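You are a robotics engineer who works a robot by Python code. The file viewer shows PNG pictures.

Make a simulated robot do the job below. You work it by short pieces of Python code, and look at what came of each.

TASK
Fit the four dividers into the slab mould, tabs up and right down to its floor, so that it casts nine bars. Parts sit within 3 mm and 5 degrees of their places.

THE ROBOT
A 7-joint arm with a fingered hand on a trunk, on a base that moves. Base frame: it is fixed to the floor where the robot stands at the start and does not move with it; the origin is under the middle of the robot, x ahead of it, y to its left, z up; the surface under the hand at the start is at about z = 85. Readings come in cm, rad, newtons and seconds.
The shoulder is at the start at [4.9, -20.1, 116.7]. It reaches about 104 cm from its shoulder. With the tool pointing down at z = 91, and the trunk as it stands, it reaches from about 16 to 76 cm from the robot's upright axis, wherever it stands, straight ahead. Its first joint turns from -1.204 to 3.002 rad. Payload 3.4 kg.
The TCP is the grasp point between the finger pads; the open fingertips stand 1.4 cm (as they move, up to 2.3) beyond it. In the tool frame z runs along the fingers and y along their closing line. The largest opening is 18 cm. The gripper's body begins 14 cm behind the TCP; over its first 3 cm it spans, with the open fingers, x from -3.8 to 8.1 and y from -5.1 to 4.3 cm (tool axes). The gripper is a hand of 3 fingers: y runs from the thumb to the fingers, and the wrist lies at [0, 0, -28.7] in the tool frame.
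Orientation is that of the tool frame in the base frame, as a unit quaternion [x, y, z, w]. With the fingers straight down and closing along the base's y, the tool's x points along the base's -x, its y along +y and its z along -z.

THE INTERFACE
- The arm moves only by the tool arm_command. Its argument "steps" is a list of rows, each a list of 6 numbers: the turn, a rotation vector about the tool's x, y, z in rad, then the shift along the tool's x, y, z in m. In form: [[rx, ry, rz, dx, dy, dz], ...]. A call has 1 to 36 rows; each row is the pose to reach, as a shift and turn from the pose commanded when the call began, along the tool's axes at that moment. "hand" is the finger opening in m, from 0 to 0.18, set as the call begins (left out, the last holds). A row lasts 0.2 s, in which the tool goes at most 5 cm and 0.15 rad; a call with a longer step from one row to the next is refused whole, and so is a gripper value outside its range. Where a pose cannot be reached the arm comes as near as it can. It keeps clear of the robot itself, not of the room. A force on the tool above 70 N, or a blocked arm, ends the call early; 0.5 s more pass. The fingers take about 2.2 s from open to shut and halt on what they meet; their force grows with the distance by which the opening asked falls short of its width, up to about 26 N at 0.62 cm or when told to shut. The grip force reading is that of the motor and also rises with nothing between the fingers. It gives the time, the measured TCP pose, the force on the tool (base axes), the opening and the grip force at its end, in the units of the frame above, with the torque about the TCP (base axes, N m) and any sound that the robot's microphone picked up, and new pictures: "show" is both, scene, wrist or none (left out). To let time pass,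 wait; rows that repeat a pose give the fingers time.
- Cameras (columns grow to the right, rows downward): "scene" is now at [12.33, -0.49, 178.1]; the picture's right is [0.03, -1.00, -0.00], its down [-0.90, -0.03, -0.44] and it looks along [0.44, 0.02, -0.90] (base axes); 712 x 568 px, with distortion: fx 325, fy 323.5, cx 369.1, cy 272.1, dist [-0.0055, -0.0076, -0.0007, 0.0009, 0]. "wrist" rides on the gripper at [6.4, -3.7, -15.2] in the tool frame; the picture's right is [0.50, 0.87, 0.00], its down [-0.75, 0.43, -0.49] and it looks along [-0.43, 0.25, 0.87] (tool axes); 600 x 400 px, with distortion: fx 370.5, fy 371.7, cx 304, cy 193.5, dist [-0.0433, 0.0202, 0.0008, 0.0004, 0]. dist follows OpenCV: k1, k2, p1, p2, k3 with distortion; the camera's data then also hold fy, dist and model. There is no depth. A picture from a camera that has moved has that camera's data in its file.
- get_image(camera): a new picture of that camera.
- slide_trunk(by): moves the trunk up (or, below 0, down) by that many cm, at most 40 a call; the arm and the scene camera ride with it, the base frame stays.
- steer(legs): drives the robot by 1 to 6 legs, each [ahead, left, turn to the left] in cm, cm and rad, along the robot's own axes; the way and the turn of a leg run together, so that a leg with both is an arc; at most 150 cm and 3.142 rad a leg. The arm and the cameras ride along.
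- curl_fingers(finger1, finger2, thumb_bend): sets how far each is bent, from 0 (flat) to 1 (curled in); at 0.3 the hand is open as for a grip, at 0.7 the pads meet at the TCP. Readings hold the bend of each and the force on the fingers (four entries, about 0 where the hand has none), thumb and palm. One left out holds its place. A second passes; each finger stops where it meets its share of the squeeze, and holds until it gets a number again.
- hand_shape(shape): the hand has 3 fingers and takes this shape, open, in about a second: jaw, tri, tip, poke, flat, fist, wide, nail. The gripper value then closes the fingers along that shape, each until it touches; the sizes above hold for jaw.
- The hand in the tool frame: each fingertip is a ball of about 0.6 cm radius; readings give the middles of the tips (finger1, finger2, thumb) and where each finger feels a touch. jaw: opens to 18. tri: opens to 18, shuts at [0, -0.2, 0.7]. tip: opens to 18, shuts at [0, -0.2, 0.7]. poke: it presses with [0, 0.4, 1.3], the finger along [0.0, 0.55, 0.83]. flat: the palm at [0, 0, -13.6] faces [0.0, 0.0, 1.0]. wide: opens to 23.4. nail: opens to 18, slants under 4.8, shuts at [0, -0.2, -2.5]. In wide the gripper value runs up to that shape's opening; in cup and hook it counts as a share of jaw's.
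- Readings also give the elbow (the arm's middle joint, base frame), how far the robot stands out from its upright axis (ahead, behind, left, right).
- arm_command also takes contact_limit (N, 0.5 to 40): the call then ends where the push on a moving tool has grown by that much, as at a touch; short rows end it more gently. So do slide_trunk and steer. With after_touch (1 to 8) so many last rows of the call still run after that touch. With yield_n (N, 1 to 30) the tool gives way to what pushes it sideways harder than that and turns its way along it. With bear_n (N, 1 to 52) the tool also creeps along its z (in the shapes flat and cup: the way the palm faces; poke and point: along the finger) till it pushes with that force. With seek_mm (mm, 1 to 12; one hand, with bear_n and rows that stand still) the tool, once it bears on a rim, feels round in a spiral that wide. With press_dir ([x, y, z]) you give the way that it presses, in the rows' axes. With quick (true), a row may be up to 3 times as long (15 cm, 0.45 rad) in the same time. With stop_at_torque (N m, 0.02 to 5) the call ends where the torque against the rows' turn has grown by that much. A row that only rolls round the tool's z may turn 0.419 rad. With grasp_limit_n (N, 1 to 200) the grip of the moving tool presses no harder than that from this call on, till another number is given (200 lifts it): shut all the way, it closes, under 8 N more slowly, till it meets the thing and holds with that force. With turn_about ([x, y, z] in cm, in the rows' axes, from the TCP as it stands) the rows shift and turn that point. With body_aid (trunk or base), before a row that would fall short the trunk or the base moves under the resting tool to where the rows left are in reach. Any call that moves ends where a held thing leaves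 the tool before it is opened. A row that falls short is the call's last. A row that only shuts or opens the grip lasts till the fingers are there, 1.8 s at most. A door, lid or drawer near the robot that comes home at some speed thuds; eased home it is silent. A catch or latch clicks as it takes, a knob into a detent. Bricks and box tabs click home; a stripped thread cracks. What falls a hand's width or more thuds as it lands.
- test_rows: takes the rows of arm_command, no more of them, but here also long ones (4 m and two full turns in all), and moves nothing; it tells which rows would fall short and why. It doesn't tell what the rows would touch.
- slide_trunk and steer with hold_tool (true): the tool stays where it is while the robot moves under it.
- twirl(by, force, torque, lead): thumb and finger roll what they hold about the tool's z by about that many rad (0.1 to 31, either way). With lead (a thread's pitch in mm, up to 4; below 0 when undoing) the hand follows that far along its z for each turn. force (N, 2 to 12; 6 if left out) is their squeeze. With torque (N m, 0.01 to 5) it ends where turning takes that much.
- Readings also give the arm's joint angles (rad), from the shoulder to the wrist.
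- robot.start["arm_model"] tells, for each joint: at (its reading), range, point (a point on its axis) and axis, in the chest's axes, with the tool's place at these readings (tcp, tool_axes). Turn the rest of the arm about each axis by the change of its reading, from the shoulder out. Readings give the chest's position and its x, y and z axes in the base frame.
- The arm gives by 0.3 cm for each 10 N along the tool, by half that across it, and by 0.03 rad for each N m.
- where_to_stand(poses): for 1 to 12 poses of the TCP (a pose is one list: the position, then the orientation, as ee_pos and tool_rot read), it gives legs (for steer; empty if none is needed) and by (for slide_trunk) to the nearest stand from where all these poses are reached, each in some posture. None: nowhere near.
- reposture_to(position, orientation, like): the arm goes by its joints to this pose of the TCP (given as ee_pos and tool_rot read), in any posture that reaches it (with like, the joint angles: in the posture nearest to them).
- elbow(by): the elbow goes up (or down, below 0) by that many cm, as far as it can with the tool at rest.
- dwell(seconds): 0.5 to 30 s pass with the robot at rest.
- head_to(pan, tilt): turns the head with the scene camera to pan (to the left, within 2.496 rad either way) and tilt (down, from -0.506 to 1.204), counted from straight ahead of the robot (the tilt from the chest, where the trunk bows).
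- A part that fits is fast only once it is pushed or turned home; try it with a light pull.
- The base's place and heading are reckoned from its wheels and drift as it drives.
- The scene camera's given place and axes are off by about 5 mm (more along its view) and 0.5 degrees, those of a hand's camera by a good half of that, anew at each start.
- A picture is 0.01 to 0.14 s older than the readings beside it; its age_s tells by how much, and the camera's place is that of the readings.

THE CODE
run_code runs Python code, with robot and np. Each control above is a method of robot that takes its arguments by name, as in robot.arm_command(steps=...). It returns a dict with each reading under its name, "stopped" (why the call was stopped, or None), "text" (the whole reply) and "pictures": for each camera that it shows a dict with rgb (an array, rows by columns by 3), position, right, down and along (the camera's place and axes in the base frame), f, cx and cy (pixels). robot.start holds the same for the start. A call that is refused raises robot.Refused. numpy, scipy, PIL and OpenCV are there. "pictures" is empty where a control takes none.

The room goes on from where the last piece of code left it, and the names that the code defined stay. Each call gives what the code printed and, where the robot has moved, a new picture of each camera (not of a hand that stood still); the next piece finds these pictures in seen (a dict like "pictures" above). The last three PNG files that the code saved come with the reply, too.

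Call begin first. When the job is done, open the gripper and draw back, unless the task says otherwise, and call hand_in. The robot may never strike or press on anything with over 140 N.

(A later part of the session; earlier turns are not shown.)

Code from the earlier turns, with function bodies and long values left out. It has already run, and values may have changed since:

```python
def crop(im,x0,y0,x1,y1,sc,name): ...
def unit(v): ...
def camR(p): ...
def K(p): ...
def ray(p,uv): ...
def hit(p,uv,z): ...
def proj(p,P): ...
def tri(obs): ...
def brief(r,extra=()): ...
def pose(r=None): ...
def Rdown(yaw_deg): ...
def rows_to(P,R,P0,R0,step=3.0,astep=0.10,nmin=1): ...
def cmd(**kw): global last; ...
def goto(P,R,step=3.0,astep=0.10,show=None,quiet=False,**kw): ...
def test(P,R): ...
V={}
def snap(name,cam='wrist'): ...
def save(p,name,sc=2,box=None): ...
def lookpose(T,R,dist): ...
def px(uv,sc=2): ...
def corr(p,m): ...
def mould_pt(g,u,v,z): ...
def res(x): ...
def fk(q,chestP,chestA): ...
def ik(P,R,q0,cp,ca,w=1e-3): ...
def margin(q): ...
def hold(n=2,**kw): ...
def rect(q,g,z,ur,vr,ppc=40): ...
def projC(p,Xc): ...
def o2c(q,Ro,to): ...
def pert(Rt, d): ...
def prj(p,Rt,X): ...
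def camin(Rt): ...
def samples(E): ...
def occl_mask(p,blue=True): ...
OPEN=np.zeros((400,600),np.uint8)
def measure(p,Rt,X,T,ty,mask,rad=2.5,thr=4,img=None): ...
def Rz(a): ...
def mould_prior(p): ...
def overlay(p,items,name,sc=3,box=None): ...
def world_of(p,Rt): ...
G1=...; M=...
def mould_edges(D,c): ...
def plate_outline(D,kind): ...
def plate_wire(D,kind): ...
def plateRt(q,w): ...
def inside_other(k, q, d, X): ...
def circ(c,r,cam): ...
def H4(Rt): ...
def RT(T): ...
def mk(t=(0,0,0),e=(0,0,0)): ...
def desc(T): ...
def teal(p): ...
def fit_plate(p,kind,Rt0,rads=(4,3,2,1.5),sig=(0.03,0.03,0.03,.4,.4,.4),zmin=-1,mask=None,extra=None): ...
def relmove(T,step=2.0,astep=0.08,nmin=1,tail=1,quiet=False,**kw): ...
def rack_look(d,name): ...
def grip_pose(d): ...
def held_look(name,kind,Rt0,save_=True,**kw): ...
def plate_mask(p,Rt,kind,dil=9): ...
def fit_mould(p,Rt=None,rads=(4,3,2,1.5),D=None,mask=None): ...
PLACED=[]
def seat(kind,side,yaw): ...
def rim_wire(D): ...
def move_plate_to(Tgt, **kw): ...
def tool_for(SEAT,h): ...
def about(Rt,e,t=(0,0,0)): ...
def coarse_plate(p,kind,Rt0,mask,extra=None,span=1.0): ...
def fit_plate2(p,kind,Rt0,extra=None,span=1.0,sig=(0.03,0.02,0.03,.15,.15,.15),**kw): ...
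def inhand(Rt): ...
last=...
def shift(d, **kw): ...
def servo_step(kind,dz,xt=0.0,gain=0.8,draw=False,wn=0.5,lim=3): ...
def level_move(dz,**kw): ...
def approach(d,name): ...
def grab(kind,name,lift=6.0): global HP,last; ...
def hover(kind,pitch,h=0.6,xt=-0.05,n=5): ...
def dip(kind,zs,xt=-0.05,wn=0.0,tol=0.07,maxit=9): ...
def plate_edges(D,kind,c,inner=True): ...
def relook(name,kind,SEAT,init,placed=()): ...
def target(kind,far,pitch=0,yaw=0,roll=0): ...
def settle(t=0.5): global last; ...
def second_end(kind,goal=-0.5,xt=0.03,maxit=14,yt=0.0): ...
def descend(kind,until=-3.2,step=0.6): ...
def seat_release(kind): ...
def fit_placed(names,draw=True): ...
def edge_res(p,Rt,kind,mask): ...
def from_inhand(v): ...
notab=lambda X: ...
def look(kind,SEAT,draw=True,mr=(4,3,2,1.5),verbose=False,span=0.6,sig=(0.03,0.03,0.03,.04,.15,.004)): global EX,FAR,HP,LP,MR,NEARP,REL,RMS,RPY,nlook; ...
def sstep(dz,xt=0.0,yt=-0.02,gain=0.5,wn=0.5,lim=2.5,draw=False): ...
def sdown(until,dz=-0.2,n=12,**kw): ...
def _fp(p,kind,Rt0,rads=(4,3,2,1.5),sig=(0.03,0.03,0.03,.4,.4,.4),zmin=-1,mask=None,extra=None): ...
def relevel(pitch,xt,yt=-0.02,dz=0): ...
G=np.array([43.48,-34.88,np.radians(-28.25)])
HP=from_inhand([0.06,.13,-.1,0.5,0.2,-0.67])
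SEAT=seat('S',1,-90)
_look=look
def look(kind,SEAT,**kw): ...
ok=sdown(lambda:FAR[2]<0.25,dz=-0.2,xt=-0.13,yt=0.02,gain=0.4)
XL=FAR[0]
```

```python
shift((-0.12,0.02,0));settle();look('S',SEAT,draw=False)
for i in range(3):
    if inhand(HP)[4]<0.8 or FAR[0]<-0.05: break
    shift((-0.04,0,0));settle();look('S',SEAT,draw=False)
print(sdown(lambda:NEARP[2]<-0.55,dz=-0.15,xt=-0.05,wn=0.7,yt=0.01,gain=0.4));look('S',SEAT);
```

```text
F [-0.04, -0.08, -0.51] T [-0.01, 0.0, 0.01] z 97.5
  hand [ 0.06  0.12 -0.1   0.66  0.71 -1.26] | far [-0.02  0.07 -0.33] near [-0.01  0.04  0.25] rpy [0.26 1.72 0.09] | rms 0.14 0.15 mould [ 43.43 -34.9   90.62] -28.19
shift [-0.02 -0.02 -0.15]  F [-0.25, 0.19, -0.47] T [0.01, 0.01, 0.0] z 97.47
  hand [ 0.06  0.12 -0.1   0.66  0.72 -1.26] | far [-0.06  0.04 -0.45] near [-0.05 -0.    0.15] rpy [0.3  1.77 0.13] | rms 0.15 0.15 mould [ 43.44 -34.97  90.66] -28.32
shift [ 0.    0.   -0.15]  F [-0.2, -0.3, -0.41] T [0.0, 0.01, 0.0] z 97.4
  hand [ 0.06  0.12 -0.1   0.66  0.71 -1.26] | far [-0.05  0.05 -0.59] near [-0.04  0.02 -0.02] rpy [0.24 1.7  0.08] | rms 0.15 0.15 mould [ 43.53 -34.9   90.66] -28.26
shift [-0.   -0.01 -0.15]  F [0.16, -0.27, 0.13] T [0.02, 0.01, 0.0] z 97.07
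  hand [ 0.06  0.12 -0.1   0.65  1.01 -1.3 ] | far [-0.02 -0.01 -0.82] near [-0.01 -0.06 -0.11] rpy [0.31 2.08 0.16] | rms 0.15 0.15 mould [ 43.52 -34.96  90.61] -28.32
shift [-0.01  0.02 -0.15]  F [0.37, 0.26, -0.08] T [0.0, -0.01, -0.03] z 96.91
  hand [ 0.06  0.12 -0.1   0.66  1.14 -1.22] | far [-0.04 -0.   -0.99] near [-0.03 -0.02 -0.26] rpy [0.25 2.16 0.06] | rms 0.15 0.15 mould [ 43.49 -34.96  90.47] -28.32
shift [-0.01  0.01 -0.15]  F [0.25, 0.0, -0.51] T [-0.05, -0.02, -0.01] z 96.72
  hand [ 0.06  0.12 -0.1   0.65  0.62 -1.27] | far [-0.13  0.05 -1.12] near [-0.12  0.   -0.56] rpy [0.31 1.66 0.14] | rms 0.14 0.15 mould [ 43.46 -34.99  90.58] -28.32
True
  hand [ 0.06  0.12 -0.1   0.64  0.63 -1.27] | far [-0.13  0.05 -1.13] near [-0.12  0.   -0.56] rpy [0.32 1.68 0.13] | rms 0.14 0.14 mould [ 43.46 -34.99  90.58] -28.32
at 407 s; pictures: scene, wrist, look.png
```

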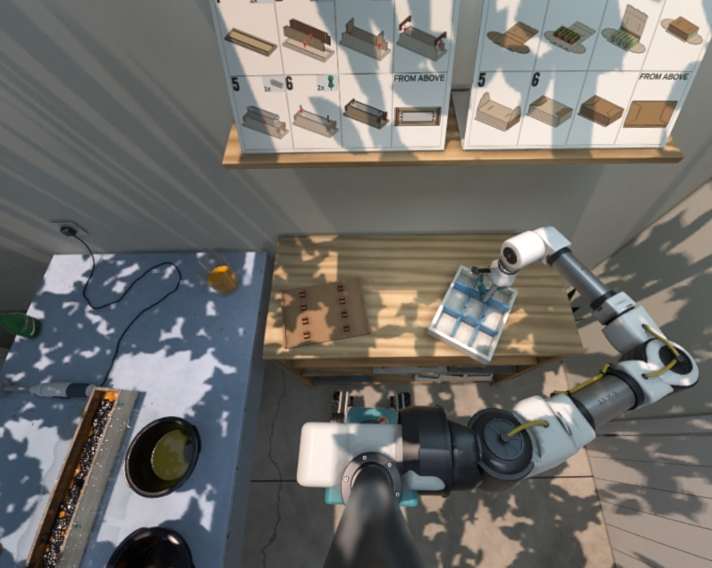

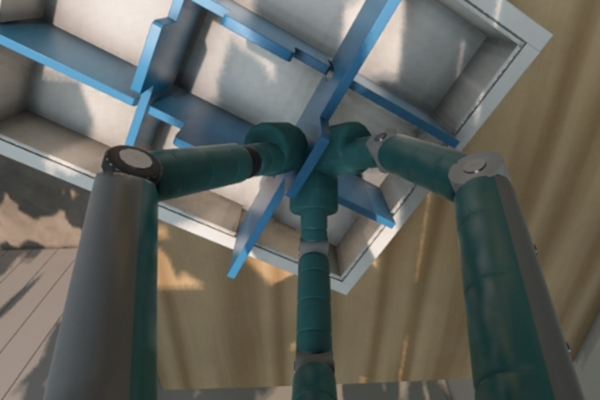

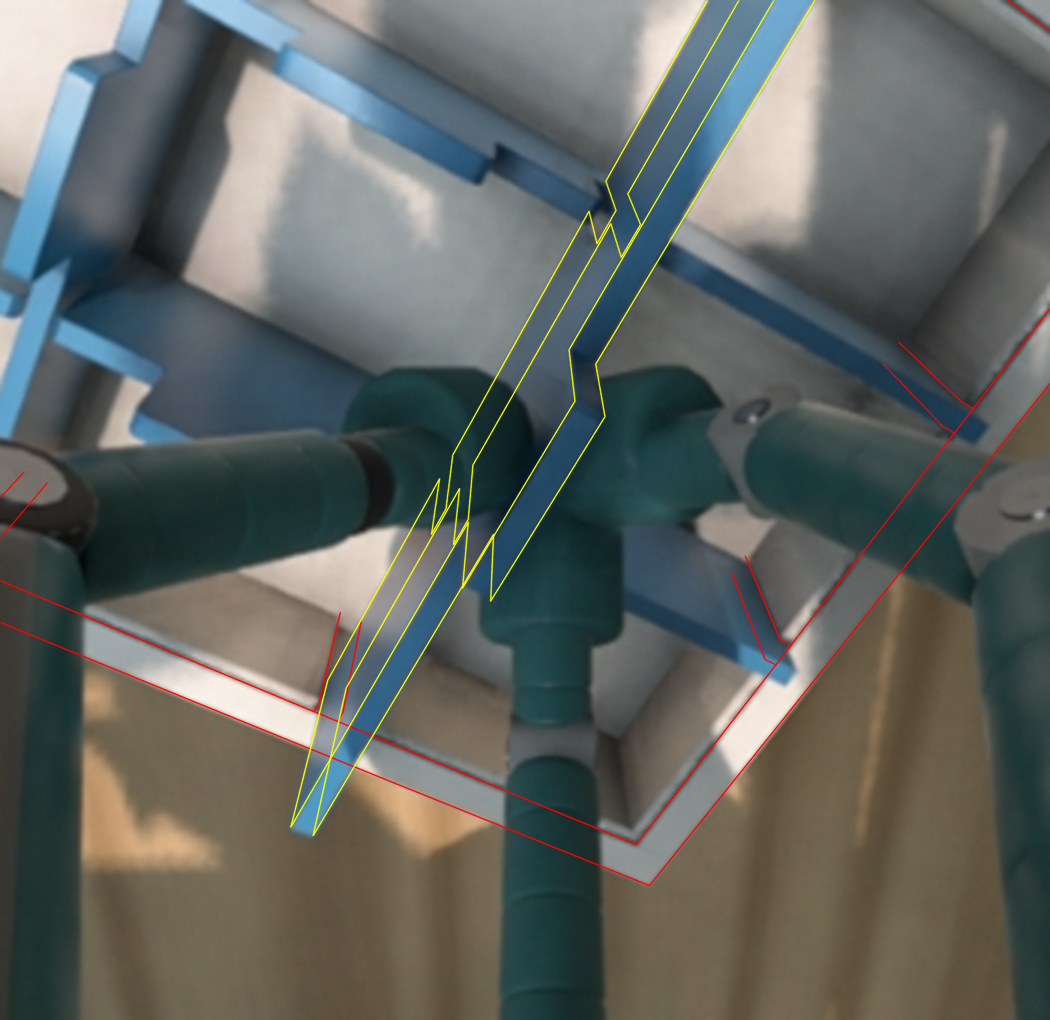

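```python
relevel(0.7,-0.07,yt=0.01,dz=-0.15)
print(sdown(lambda:NEARP[2]<-2.0,dz=-0.15,xt=-0.07,wn=0.5,yt=0.01,gain=0.5));look('S',SEAT);
```

```text
move [ 0.061 -0.019  0.148 -0.022 -0.977 -0.016]
None
  F [-0.05, -0.03, -0.59] T [-0.01, -0.01, 0.01] z 96.52
  hand [ 0.06  0.12 -0.1   0.66  0.7  -1.29] | far [-0.06  0.01 -1.12] near [-0.06 -0.06 -0.81] rpy [0.3  0.92 0.21] | rms 0.14 0.15 mould [ 43.38 -34.85  90.74] -28.38
shift [-0.01  0.02 -0.15]  F [0.25, 0.04, -0.59] T [0.04, 0.02, 0.0] z 96.33
  hand [ 0.06  0.12 -0.1   0.8   0.62 -1.1 ] | far [-0.09  0.08 -1.37] near [-0.09  0.09 -1.11] rpy [ 0.11  0.77 -0.02] | rms 0.14 0.15 mould [ 43.36 -34.77  90.65] -28.32
shift [ 0.01 -0.04 -0.15]  F [0.21, 0.21, -0.22] T [-0.02, -0.02, -0.01] z 96.18
  hand [ 0.06  0.12 -0.1   0.66  0.66 -1.22] | far [-0.1  -0.   -1.56] near [-0.1  -0.07 -1.25] rpy [0.35 0.93 0.19] | rms 0.15 0.15 mould [ 43.45 -34.85  90.7 ] -28.35
shift [ 0.02  0.02 -0.15]  F [-0.02, -0.01, -0.63] T [-0.01, -0.01, 0.03] z 96.18
  hand [ 0.06  0.12 -0.1   0.66  0.63 -1.25] | far [-0.1   0.   -1.55] near [-0.1  -0.07 -1.24] rpy [0.35 0.9  0.21] | rms 0.14 0.14 mould [ 43.45 -34.85  90.7 ] -28.34
shift [ 0.01  0.02 -0.15]  F [0.16, 0.3, -0.41] T [0.01, 0.0, 0.05] z 96.14
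  hand [ 0.06  0.12 -0.1   0.69  0.64 -1.3 ] | far [-0.08  0.04 -1.73] near [-0.08 -0.03 -1.45] rpy [0.26 0.83 0.2 ] | rms 0.14 0.15 mould [ 43.44 -34.95  90.67] -28.24
shift [ 0.    0.   -0.15]  F [0.09, -0.16, -0.35] T [0.0, -0.03, 0.0] z 95.82
  hand [ 0.06  0.12 -0.1   0.68  0.64 -1.3 ] | far [-0.05  0.06 -1.94] near [-0.05  0.   -1.66] rpy [0.24 0.81 0.19] | rms 0.14 0.15 mould [ 43.4  -34.95  90.65] -28.3
shift [-0.01 -0.01 -0.15]  F [-0.1, 0.13, -0.37] T [0.0, 0.03, 0.02] z 95.59
  hand [ 0.06  0.12 -0.1   0.7   0.62 -1.27] | far [-0.03  0.07 -2.11] near [-0.03  0.01 -1.82] rpy [0.27 0.85 0.2 ] | rms 0.14 0.15 mould [ 43.56 -34.79  90.6 ] -28.41
shift [-0.02 -0.01 -0.15]  F [-0.22, 0.11, -0.56] T [0.03, -0.01, 0.0] z 95.45
  hand [ 0.06  0.12 -0.1   0.69  0.62 -1.31] | far [-0.09  0.07 -2.23] near [-0.09 -0.   -1.96] rpy [0.23 0.79 0.21] | rms 0.14 0.15 mould [ 43.33 -34.99  90.72] -28.27
shift [ 0.01 -0.01 -0.15]  F [0.03, 0.1, -0.7] T [-0.02, -0.01, 0.03] z 95.42
  hand [ 0.06  0.12 -0.1   0.73  0.55 -1.2 ] | far [-0.06  0.06 -2.38] near [-0.06  0.03 -2.14] rpy [0.17 0.7  0.08] | rms 0.13 0.15 mould [ 43.37 -34.95  90.59] -28.29
True
  hand [ 0.06  0.12 -0.1   0.73  0.57 -1.2 ] | far [-0.06  0.06 -2.38] near [-0.06  0.03 -2.14] rpy [0.16 0.71 0.07] | rms 0.14 0.15 mould [ 43.37 -34.95  90.59] -28.28
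at 419 s; pictures: scene, wrist, look.png
```

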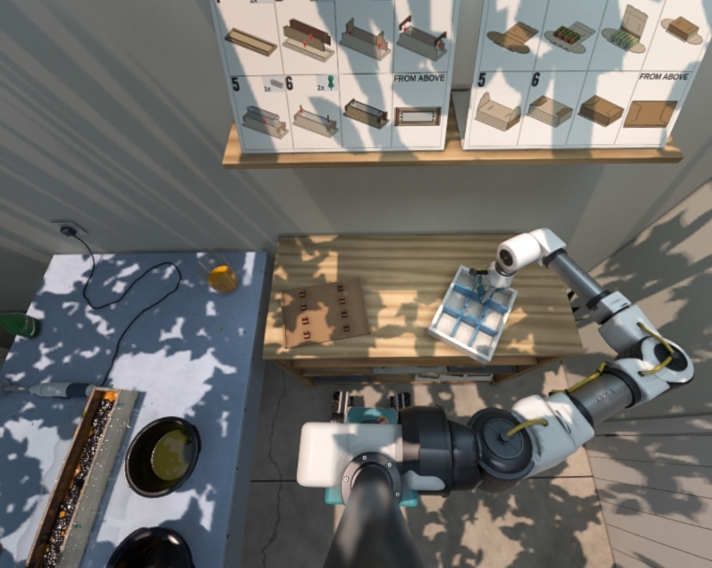

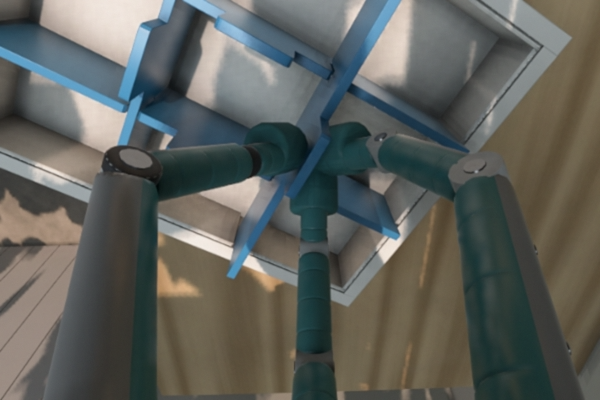

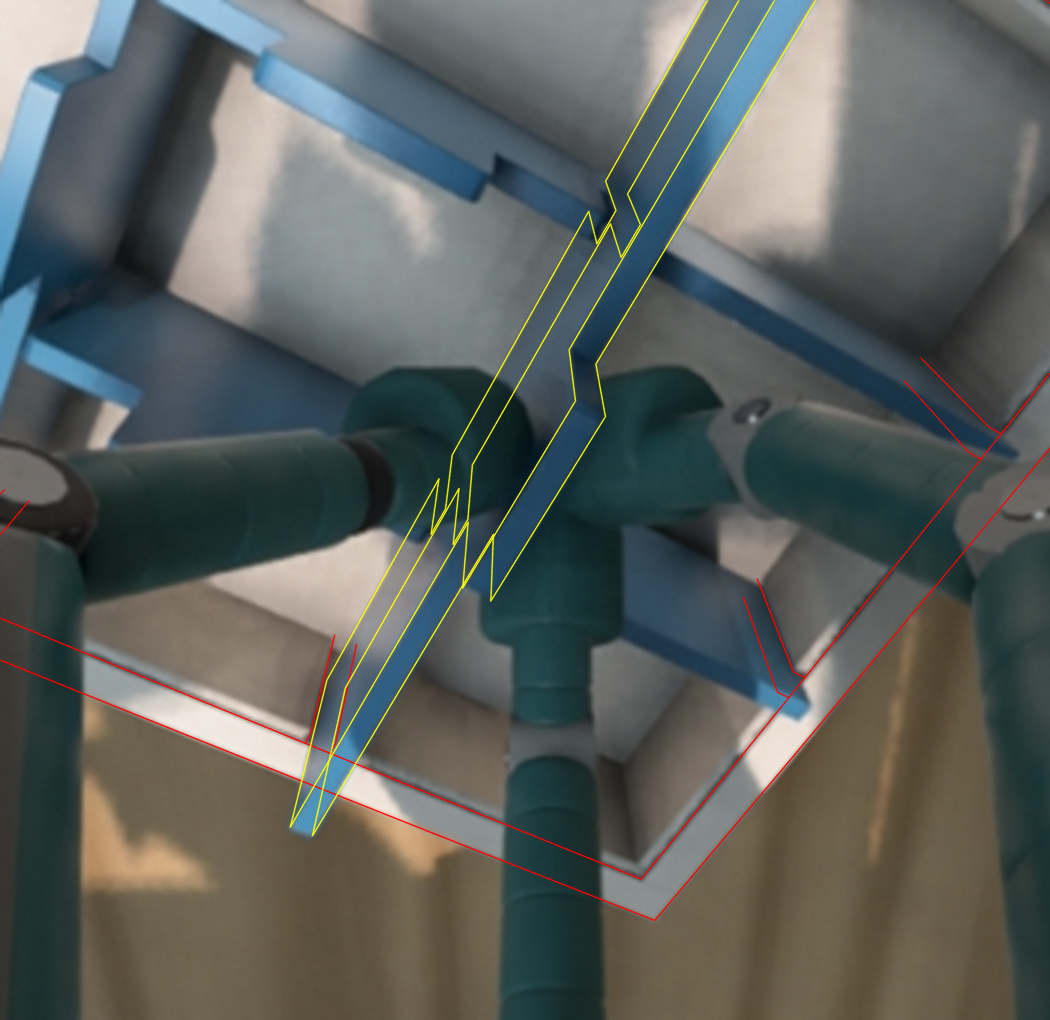

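```python
relevel(0.1,-0.06,yt=0.01,dz=-0.2)
ok=sdown(lambda:NEARP[2]<-3.5,dz=-0.35,xt=-0.06,wn=0.5,yt=0.01,gain=0.5);print(ok)
if ok:
    r=shift((0,0,-0.9),contact_limit=4,step=0.1);print(r['stopped'])
    r=hold(8,bear_n=5);brief(r,['mean force'])
look('S',SEAT);
```

```text
move [ 0.072 -0.041  0.198 -0.013 -0.609 -0.009]
None
  F [-0.04, -0.03, -0.32] T [0.0, -0.01, 0.0] z 95.1
  hand [ 0.07  0.12 -0.1   0.68  0.43 -1.34] | far [-0.12  0.07 -2.48] near [-0.12 -0.01 -2.42] rpy [0.42 0.19 0.24] | rms 0.14 0.15 mould [ 43.43 -34.93  90.62] -28.31
shift [ 0.03 -0.01 -0.35]  F [-0.14, 0.05, -0.55] T [-0.04, -0.04, -0.04] z 94.89
  hand [ 0.06  0.12 -0.1   0.7   0.6  -1.19] | far [-0.06 -0.02 -2.82] near [-0.06 -0.05 -2.71] rpy [0.37 0.33 0.07] | rms 0.14 0.14 mould [ 43.47 -35.01  90.59] -28.25
shift [-0.    0.02 -0.35]  F [-0.2, 0.59, -0.74] T [-0.01, -0.03, -0.02] z 94.48
  hand [ 0.05  0.12 -0.1   0.71  0.72 -1.31] | far [-0.02  0.03 -3.23] near [-0.02 -0.04 -3.06] rpy [0.39 0.51 0.22] | rms 0.14 0.15 mould [ 43.43 -34.83  90.6 ] -28.35
shift [-0.02  0.01 -0.35]  F [-0.27, -0.23, -0.51] T [0.0, 0.02, -0.01] z 94.06
  hand [ 0.05  0.12 -0.1   0.74  0.63 -1.34] | far [-0.03  0.09 -3.57] near [-0.03 -0.01 -3.41] rpy [0.43 0.48 0.31] | rms 0.13 0.15 mould [ 43.43 -34.85  90.65] -28.38
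shift [-0.01 -0.02 -0.35]  F [0.24, 0.17, -0.46] T [0.0, -0.01, 0.04] z 93.7
  hand [ 0.05  0.12 -0.1   0.75  0.44 -1.31] | far [-0.05  0.07 -3.94] near [-0.05 -0.01 -3.86] rpy [0.35 0.24 0.24] | rms 0.13 0.15 mould [ 43.57 -34.94  90.65] -28.29
True
stopped in row 6: the force on the tool changed by as much as was asked; the commanded pose now lies on the row's line, as far along as the tool got
stopped=None | time=429.8 | ee_pos=[47.38, -37.19, 93.44] | tool_rot=[0.864, 0.504, -0.001, 0.006] | contact_force=[0.8, -0.6, 3.4] | wrist_torque=[-0.01, -0.03, 0.04] | finger_gap=0.92 | gripper_force=25.8 | mean force=[0.13, -0.69, 3.86]
  hand [ 0.05  0.14 -0.1   0.38 -0.25 -0.99] | far [ 0.06 -0.06 -4.  ] near [ 0.06 -0.03 -4.2 ] rpy [ 0.34 -0.61 -0.1 ] | rms 0.15 0.14 mould [ 43.58 -34.92  90.65] -28.46
at 430 s; pictures: scene, wrist, look.png
```

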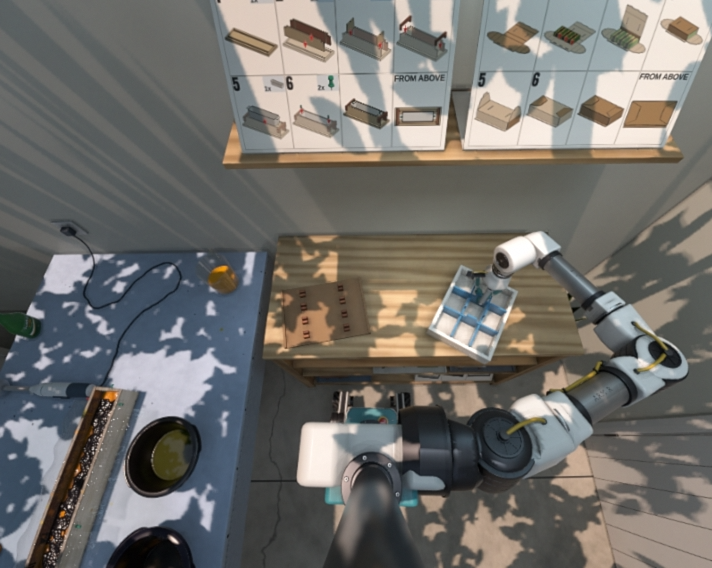

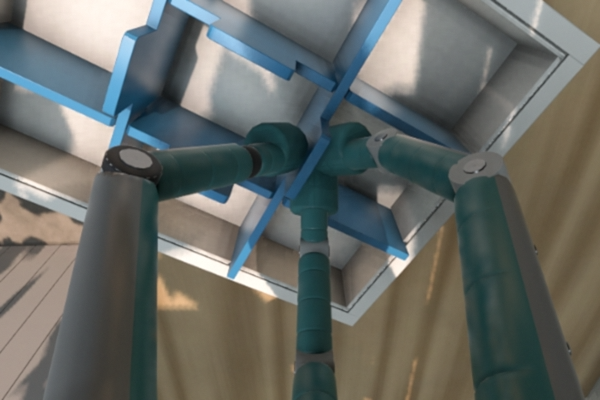

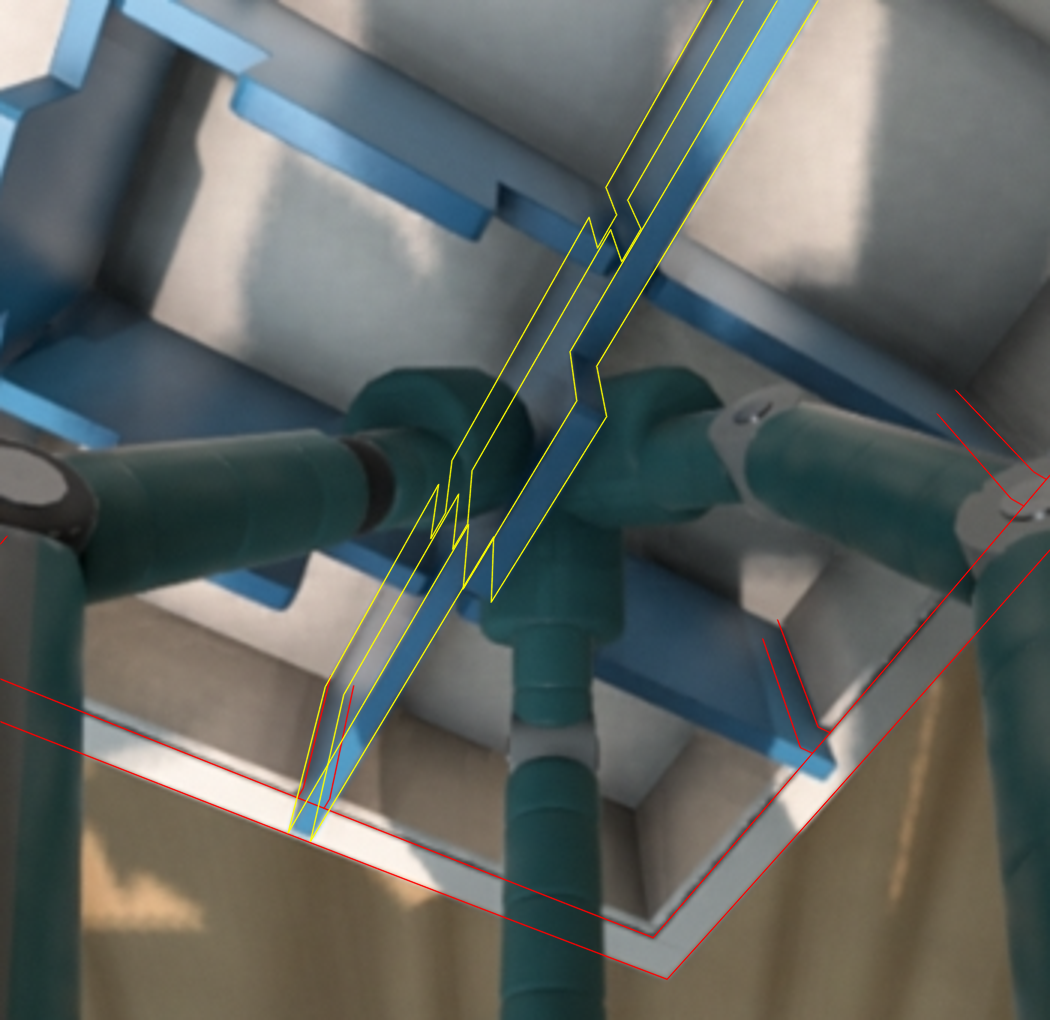

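```python
relmove(mk((0,0,-0.15)),quiet=True);settle()
r=hold(3,hand=0.024);brief(r)
relmove(mk((0,0,-7.5)),step=1.0)
PLACED.append(('S',SEAT.copy()))
hold(2,hand=0.18)
T=mould_pt(G,0,0,90)
names=[]
for nm,yaw,dist in (('f0',190,30),('f1',130,30),('f2',80,30),('f3',35,30),('f4',-5,30)):
    R=Rdown(yaw);P=lookpose(T,R,dist);print(P)
    goto(P,R,quiet=True); robot.dwell(seconds=0.5); p=snap(nm);p['fmask']=OPEN;names.append(nm)
FRs,pl=fit_placed(names)
save(V['f1'],'f1.png');save(V['f3'],'f3.png')
```

```text
F [1.34, -0.03, 1.5] T [-0.04, -0.01, -0.02] z 93.45
stopped=None | time=432.3 | ee_pos=[47.21, -36.99, 93.43] | tool_rot=[0.864, 0.504, -0.002, 0.005] | contact_force=[-0.1, 0.0, 0.2] | wrist_torque=[0.0, 0.02, -0.03] | finger_gap=2.45 | gripper_force=0.0
stopped=None | time=434.5 | ee_pos=[47.19, -37.02, 101.0] | tool_rot=[0.864, 0.504, -0.002, 0.005] | contact_force=[0.5, -0.4, 0.2] | wrist_torque=[0.01, 0.0, -0.01] | finger_gap=2.45 | gripper_force=0.0
[ 49.197 -30.03  100.844]
[ 50.539 -37.406 100.844]
[ 46.083 -41.911 100.844]
[ 40.349 -41.692 100.844]
[ 36.702 -38.085 100.844]
f0 0.14 [ 43.41  -35.     90.701] [-28.366   0.108   0.048]
f1 0.15 [ 43.366 -34.991  90.593] [-28.235  -0.056   0.059]
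f2 0.15 [ 43.44  -34.946  90.546] [-28.107  -0.083   0.022]
f3 0.15 [ 43.445 -34.799  90.646] [-28.245   0.01    0.037]
f4 0.14 [ 43.536 -34.808  90.573] [-28.209   0.024  -0.029]
L [ 0.   -3.26] top ends off (seat frame) [ 0.005  0.021 -0.062] [ 0.005  0.02  -0.051] rpy [0.045 0.024 0.001] rms 0.23 top mid in mould [-0.005 -3.28   0.976]
L [0.   3.26] top ends off (seat frame) [ 0.008  0.007 -0.051] [ 0.008 -0.018 -0.077] rpy [ 0.002 -0.057  0.057] rms 0.16 top mid in mould [-0.008  3.265  0.969]
S [-4.315  0.   ] top ends off (seat frame) [-0.043 -0.002 -0.068] [-0.043 -0.025 -0.074] rpy [-0.094 -0.018  0.069] rms 0.16 top mid in mould [-4.301 -0.043  0.961]
S [4.315 0.   ] top ends off (seat frame) [ 0.051  0.034 -0.062] [ 0.051  0.036 -0.073] rpy [ 0.35  -0.031 -0.008] rms 0.25 top mid in mould [ 4.35  -0.051  0.965]
at 451 s; pictures: scene, wrist, f1.png, f3.png
```

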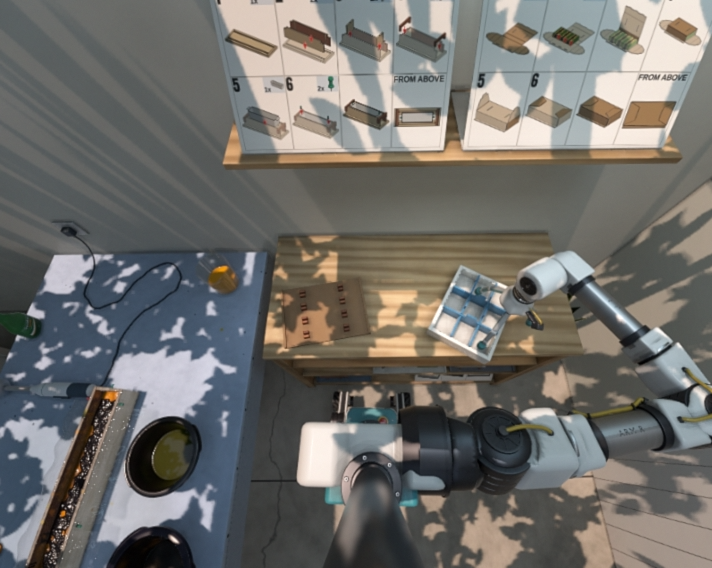

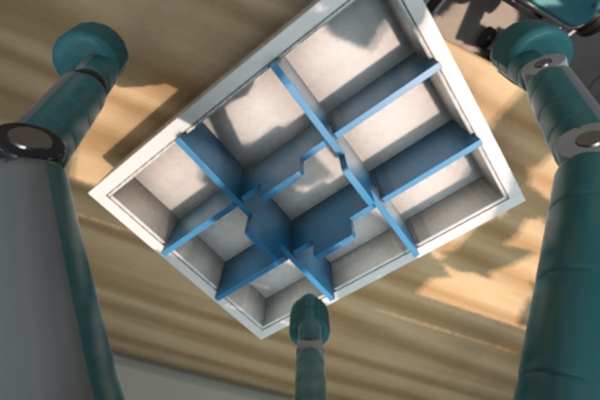

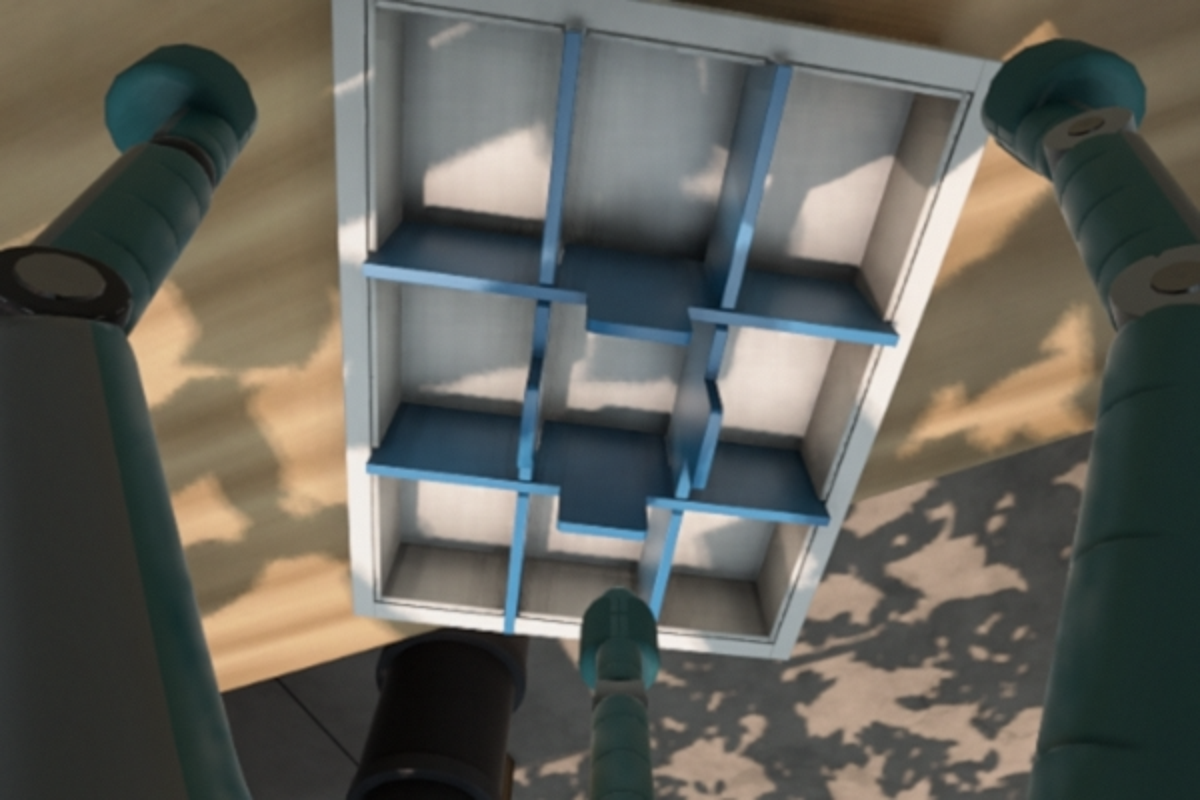

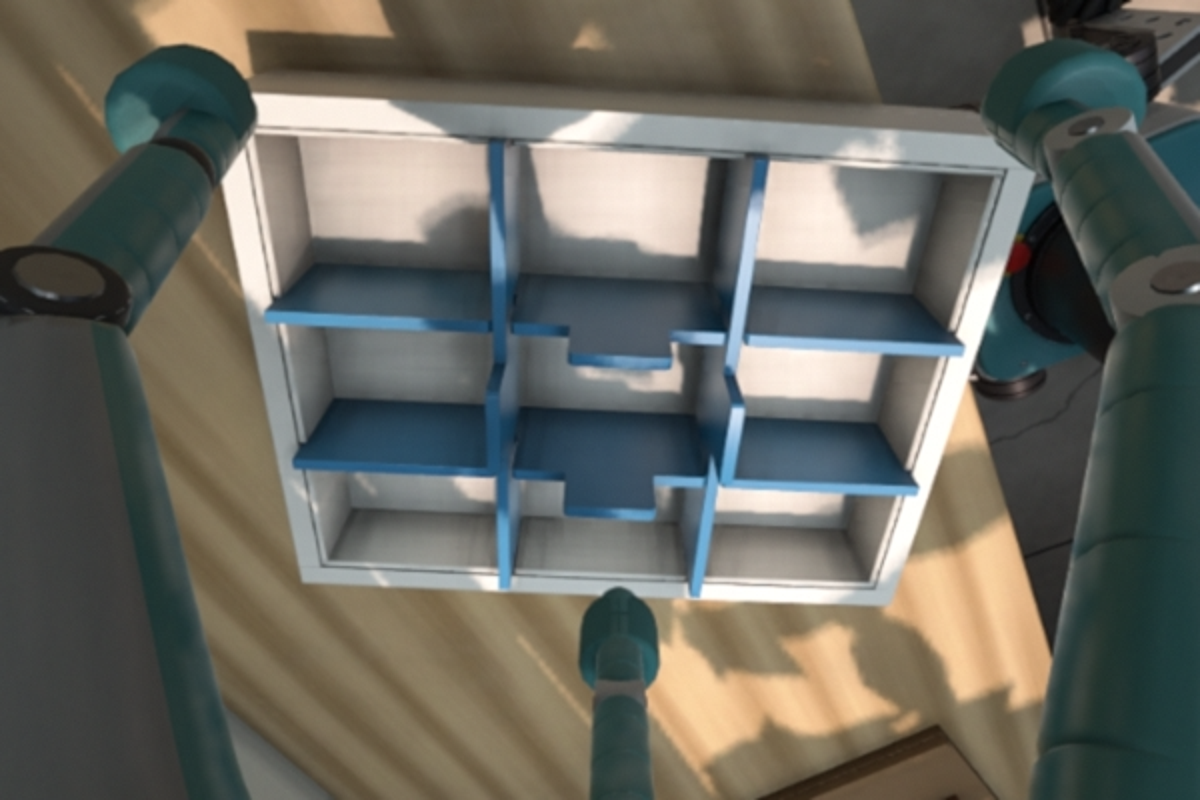

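```python
G=np.array([43.44,-34.9,np.radians(-28.24)])
q=corr(V['f1'],M);e1=hit(q,px((230,689)),85);e2=hit(q,px((1085,433)),85);print('table edge',e1,e2)
print('corner',mould_pt(G,-14,-10.84,85),'start centre',G1[:2])
Rp=Rdown(-28.24);Pp=mould_pt(G,0,-18.0,89.4);print(Pp)
test(Pp+[0,0,8],Rp);test(Pp,Rp)
goto(Pp+[0,0,8],Rp,step=2);print(last['joint angles'],last['elbow'],last['fingertips'])
```

```text
table edge [28.321 -3.267 85.   ] [ 30.195 -55.464  85.   ]
corner [ 25.977 -37.825  85.   ] start centre [ 48.662 -29.671]
[ 34.923 -50.758  89.4  ]
every row is in reach
fingertips at the last pose, as now bent (base frame): [[30.0, -42.6, 96.5], [44.6, -50.4, 96.6], [30.4, -59.2, 96.5]]
every row is in reach
fingertips at the last pose, as now bent (base frame): [[29.9, -42.6, 88.5], [44.6, -50.4, 88.6], [30.4, -59.2, 88.5]]
stopped=None | time=452.7 | ee_pos=[35.15, -50.6, 97.39] | tool_rot=[0.244, 0.97, 0.002, -0.005] | contact_force=[0.6, 0.9, -0.9] | wrist_torque=[0.02, 0.0, -0.03] | finger_gap=18.02 | gripper_force=0.2
[1.035, 1.674, -1.297, 1.822, -1.585, 1.307, 2.222] [1.76, -58.82, 135.79] [[8.25, 4.83, 0.82], [-8.25, 4.94, 0.74], [0.03, -9.63, 0.87]]
at 453 s; pictures: scene, wrist
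```

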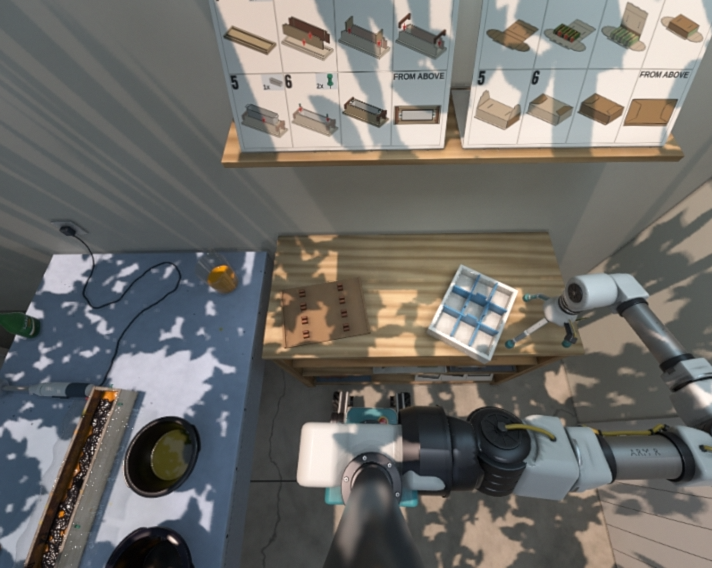

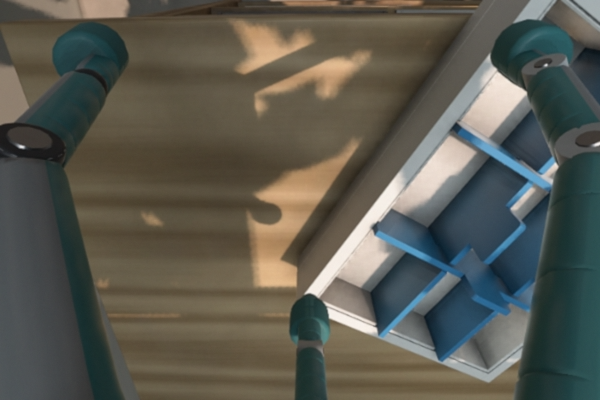

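```python
print(pose())
print(Pp, G)
ps=robot.get_image(camera='scene')['pictures']['scene']
pw=robot.get_image(camera='wrist')['pictures']['wrist']
from PIL import Image
Image.fromarray(ps['rgb']).resize((1424,1136),Image.LANCZOS).save('s.png')
Image.fromarray(pw['rgb']).resize((1200,800),Image.LANCZOS).save('w.png')
```

```text
(array([ 35.15, -50.6 ,  97.39]), Rotation.from_matrix(array([[-0.881,  0.473, -0.009],
                            [ 0.473,  0.881,  0.006],
                            [ 0.011,  0.001, -1.   ]])))
[ 34.923 -50.758  89.4  ] [ 43.44  -34.9    -0.493]
at 453 s; pictures: s.png, w.png
```

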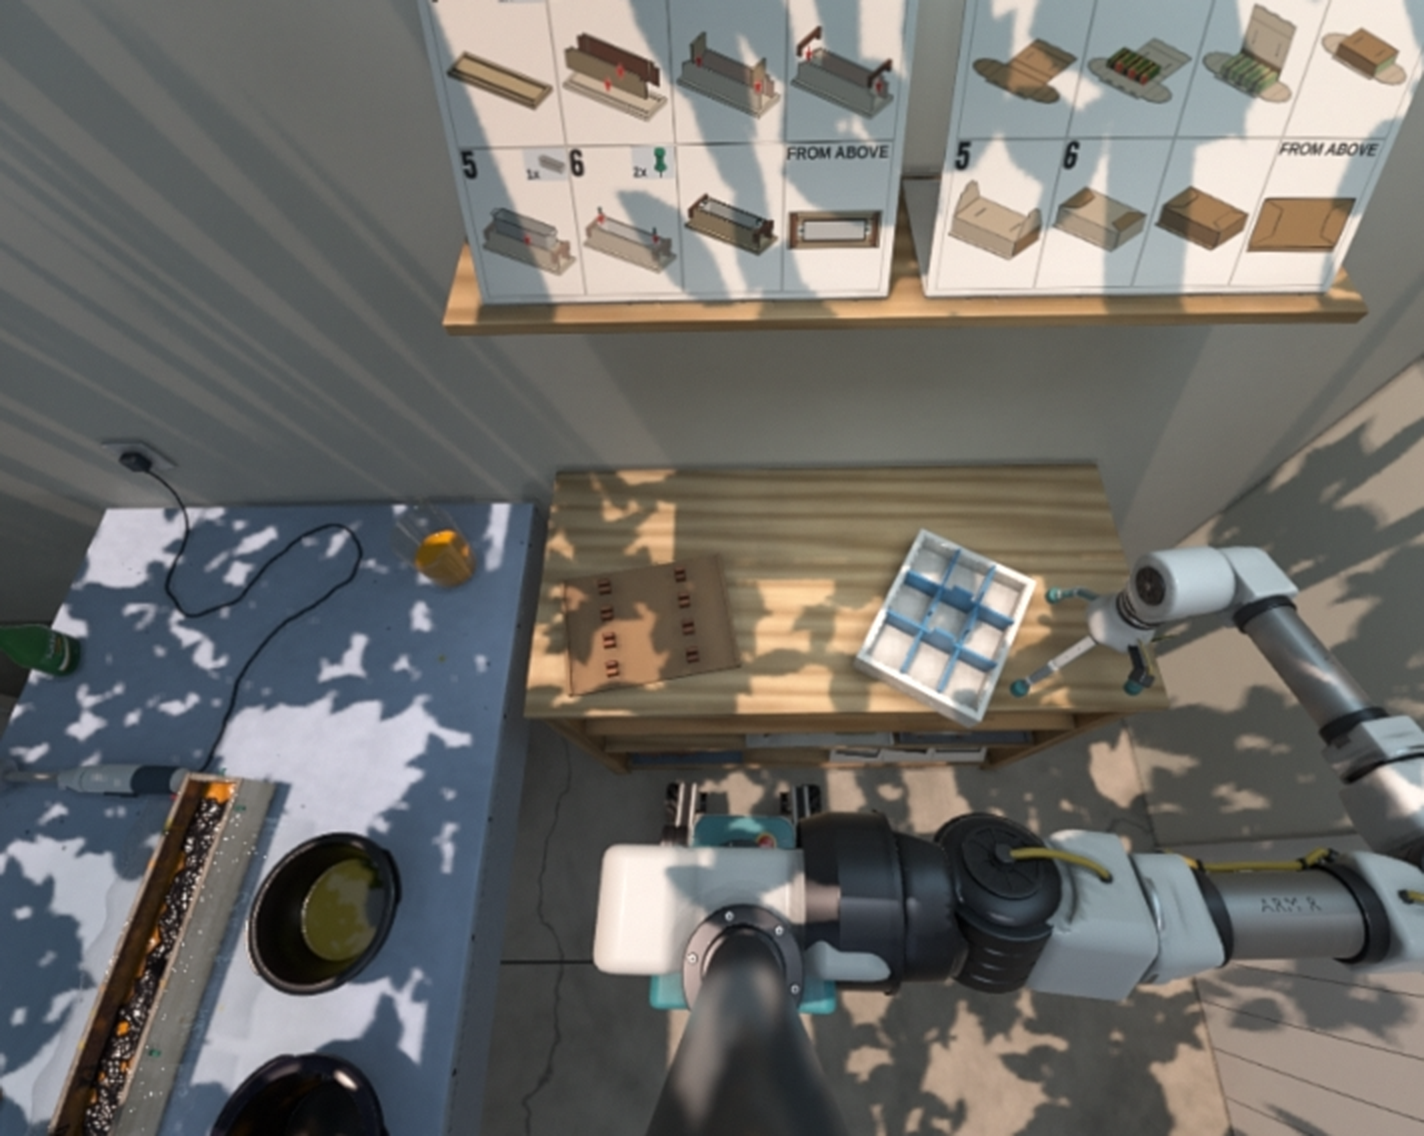

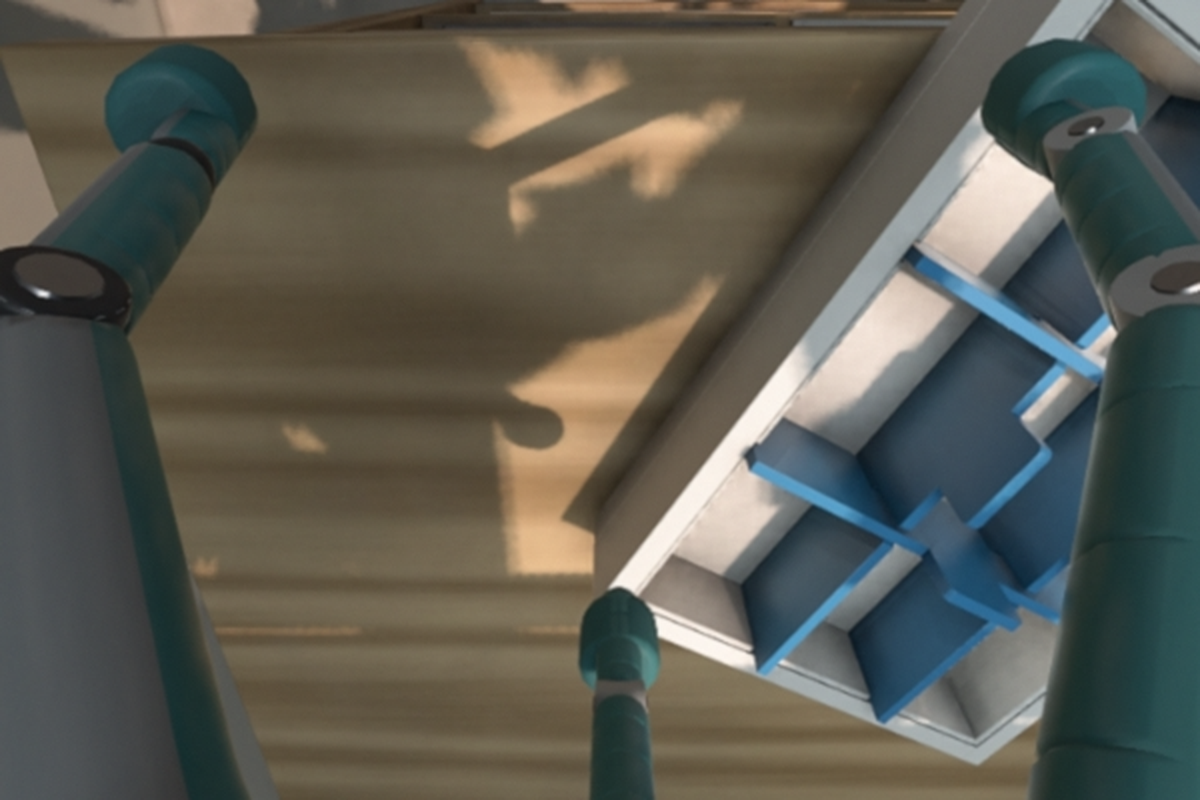

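```python
r=goto(Pp,Rp,step=1.0,contact_limit=5)
r=hold(3); brief(r)
print({k:r[k] for k in r if k not in('text','pictures')})
```

```text
stopped=None | time=456.5 | ee_pos=[34.66, -50.86, 89.43] | tool_rot=[0.244, 0.97, -0.002, 0.001] | contact_force=[0.4, 1.0, -0.1] | wrist_torque=[0.02, -0.02, 0.01] | finger_gap=18.02 | gripper_force=0.1
stopped=None | time=457.2 | ee_pos=[34.67, -50.86, 89.4] | tool_rot=[0.243, 0.97, -0.002, 0.002] | contact_force=[0.4, -0.5, 0.3] | wrist_torque=[0.0, 0.02, 0.0] | finger_gap=18.02 | gripper_force=0.0
{'stopped': None, 'time': 457.2, 'ee_pos': [34.67, -50.86, 89.4], 'tool_rot': [0.243, 0.97, -0.002, 0.002], 'contact_force': [0.4, -0.5, 0.3], 'mean force': [0.17, 0.16, -0.16], 'wrist_torque': [0.0, 0.02, 0.0], 'finger_gap': 18.02, 'gripper_force': 0.0, 'shape': 'jaw', 'bend': [0.3, 0.3, 0.29], 'finger forces': [0.0, 0.2, 0.1, 0.0, 0.1, 0.0], 'fingertips': [[8.25, 4.83, 0.82], [-8.25, 4.94, 0.74], [0.03, -9.63, 0.87]], 'joint angles': [0.929, 1.613, -1.382, 1.761, -1.648, 1.117, 2.236], 'elbow': [3.35, -58.58, 134.37], "joints allow a turn about the tool's z of": [0.698, -5.236], 'trunk travel left (down, up)': [-45.4, 8.8], 'robot x, y, heading': [0.25, -0.09, -0.002], 'stands out': [45.1, 25.8, 23.9, 65.8], 'chest position': [0.31, -0.82, 134.8], 'chest axes': [[1.0, 0.0, -0.0055], [0.0, 1.0, 0.0064], [0.0055, -0.0064, 1.0]], 'head pan, tilt': [0.035, 1.108]}
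at 457 s; pictures: scene, wrist
```

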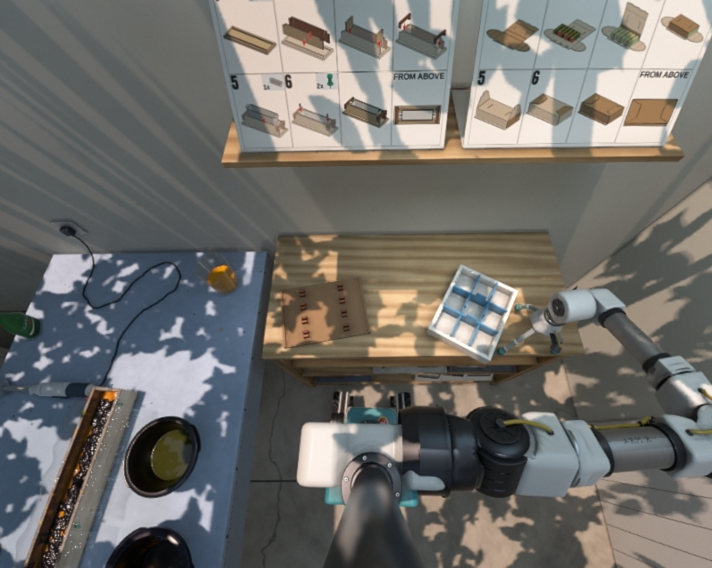

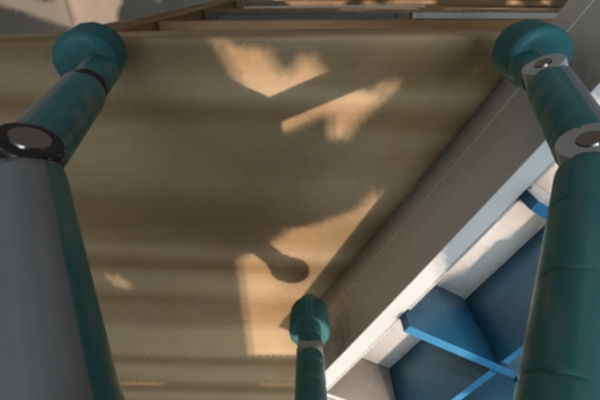

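```python
r=relmove(mk((0,1.9,0),(0,0,0)),step=0.15,contact_limit=2.5)
r=hold(3); brief(r,['mean force','finger forces','fingertips'])
print(r['text'][-600:])
```

```text
stopped=None | time=460.4 | ee_pos=[35.79, -49.23, 89.31] | tool_rot=[0.244, 0.97, -0.002, 0.001] | contact_force=[0.1, 0.7, 0.0] | wrist_torque=[-0.03, 0.07, -0.05] | finger_gap=18.02 | gripper_force=0.1
stopped=None | time=461.0 | ee_pos=[35.78, -49.2, 89.29] | tool_rot=[0.244, 0.97, -0.002, 0.001] | contact_force=[-0.4, 0.5, -0.6] | wrist_torque=[0.02, -0.04, -0.04] | finger_gap=18.02 | gripper_force=0.1 | mean force=[-0.17, -0.18, 0.15] | finger forces=[0.0, 0.5, 0.0, 0.0, 0.0, 0.0] | fingertips=[[8.25, 4.83, 0.82], [-8.35, 4.78, 0.72], [0.03, -9.63, 0.87]]
end: [0.3, 0.3, 0.29]
finger forces: [0.0, 0.5, 0.0, 0.0, 0.0, 0.0]
fingertips: [[8.25, 4.83, 0.82], [-8.35, 4.78, 0.72], [0.03, -9.63, 0.87]]
touch: [-, [-8.83, 5.51, 0.07], -]
joint angles: [0.934, 1.578, -1.368, 1.772, -1.672, 1.138, 2.283]
elbow: [4.97, -58.8, 133.59]
joints allow a turn about the tool's z of: [0.698, -5.236]
trunk travel left (down, up): [-45.4, 8.8]
robot x, y, heading: [0.25, -0.09, -0.002]
stands out: [46.1, 25.7, 23.9, 65.5]
chest position: [0.32, -0.82, 134.8]
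chest axes: [[1.0, 0.0, -0.0056], [0.0, 1.0, 0.0064], [0.0056, -0.0064, 1.0]]
head pan, tilt: [0.035, 1.108]
at 461 s; pictures: scene, wrist
```

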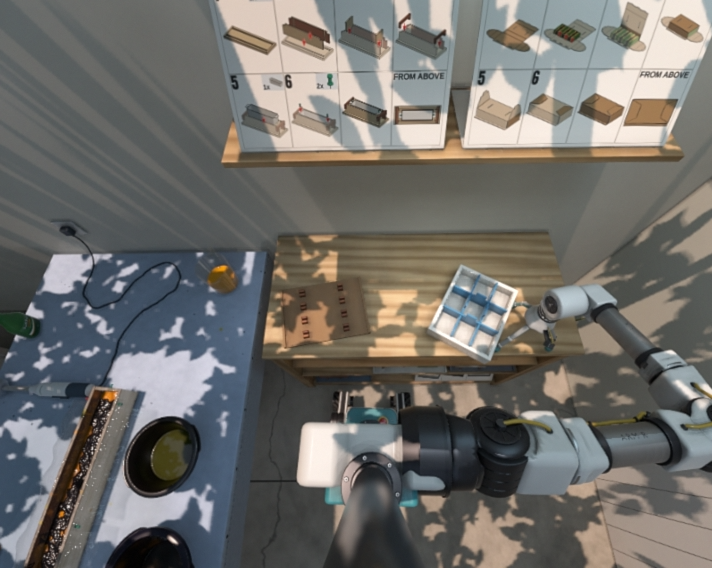

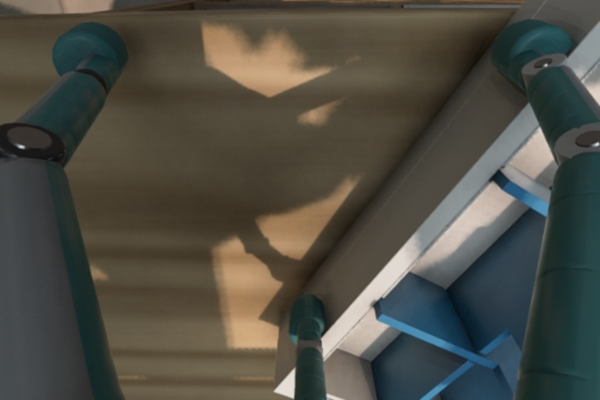

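```python
dpush=np.array([-0.371,0.929,0])
r=relmove(mk(tuple(dpush*1.5),(0,0,0)),step=0.12,contact_limit=12)
r=hold(3); brief(r,['mean force','finger forces','fingertips'])
print([l for l in r['text'].split('\n') if l.startswith('touch') or 'sound' in l])
```

```text
stopped=stopped in row 11: the force on the tool changed by as much as was asked; the commanded pose now lies on the row's line, as far along as the tool got | time=463.6 | ee_pos=[35.99, -49.37, 89.22] | tool_rot=[0.244, 0.97, -0.004, 0.002] | contact_force=[-4.0, -5.8, -1.6] | wrist_torque=[-0.01, 0.09, 0.01] | finger_gap=18.01 | gripper_force=0.0
stopped=None | time=464.9 | ee_pos=[36.05, -49.25, 89.31] | tool_rot=[0.246, 0.969, -0.005, 0.003] | contact_force=[-1.7, -5.6, -1.2] | wrist_torque=[-0.08, 0.06, 0.02] | finger_gap=17.99 | gripper_force=0.1 | mean force=[-2.98, -5.75, -1.09] | finger forces=[3.0, 2.0, 0.0, 0.0, 0.0, 0.0] | fingertips=[[8.31, 4.86, 0.78], [-8.33, 4.93, 0.74], [0.03, -9.63, 0.87]]
['touch: [[8.74, 5.45, -0.06], [-8.8, 5.59, -0.09], -]']
at 465 s; pictures: scene, wrist
```

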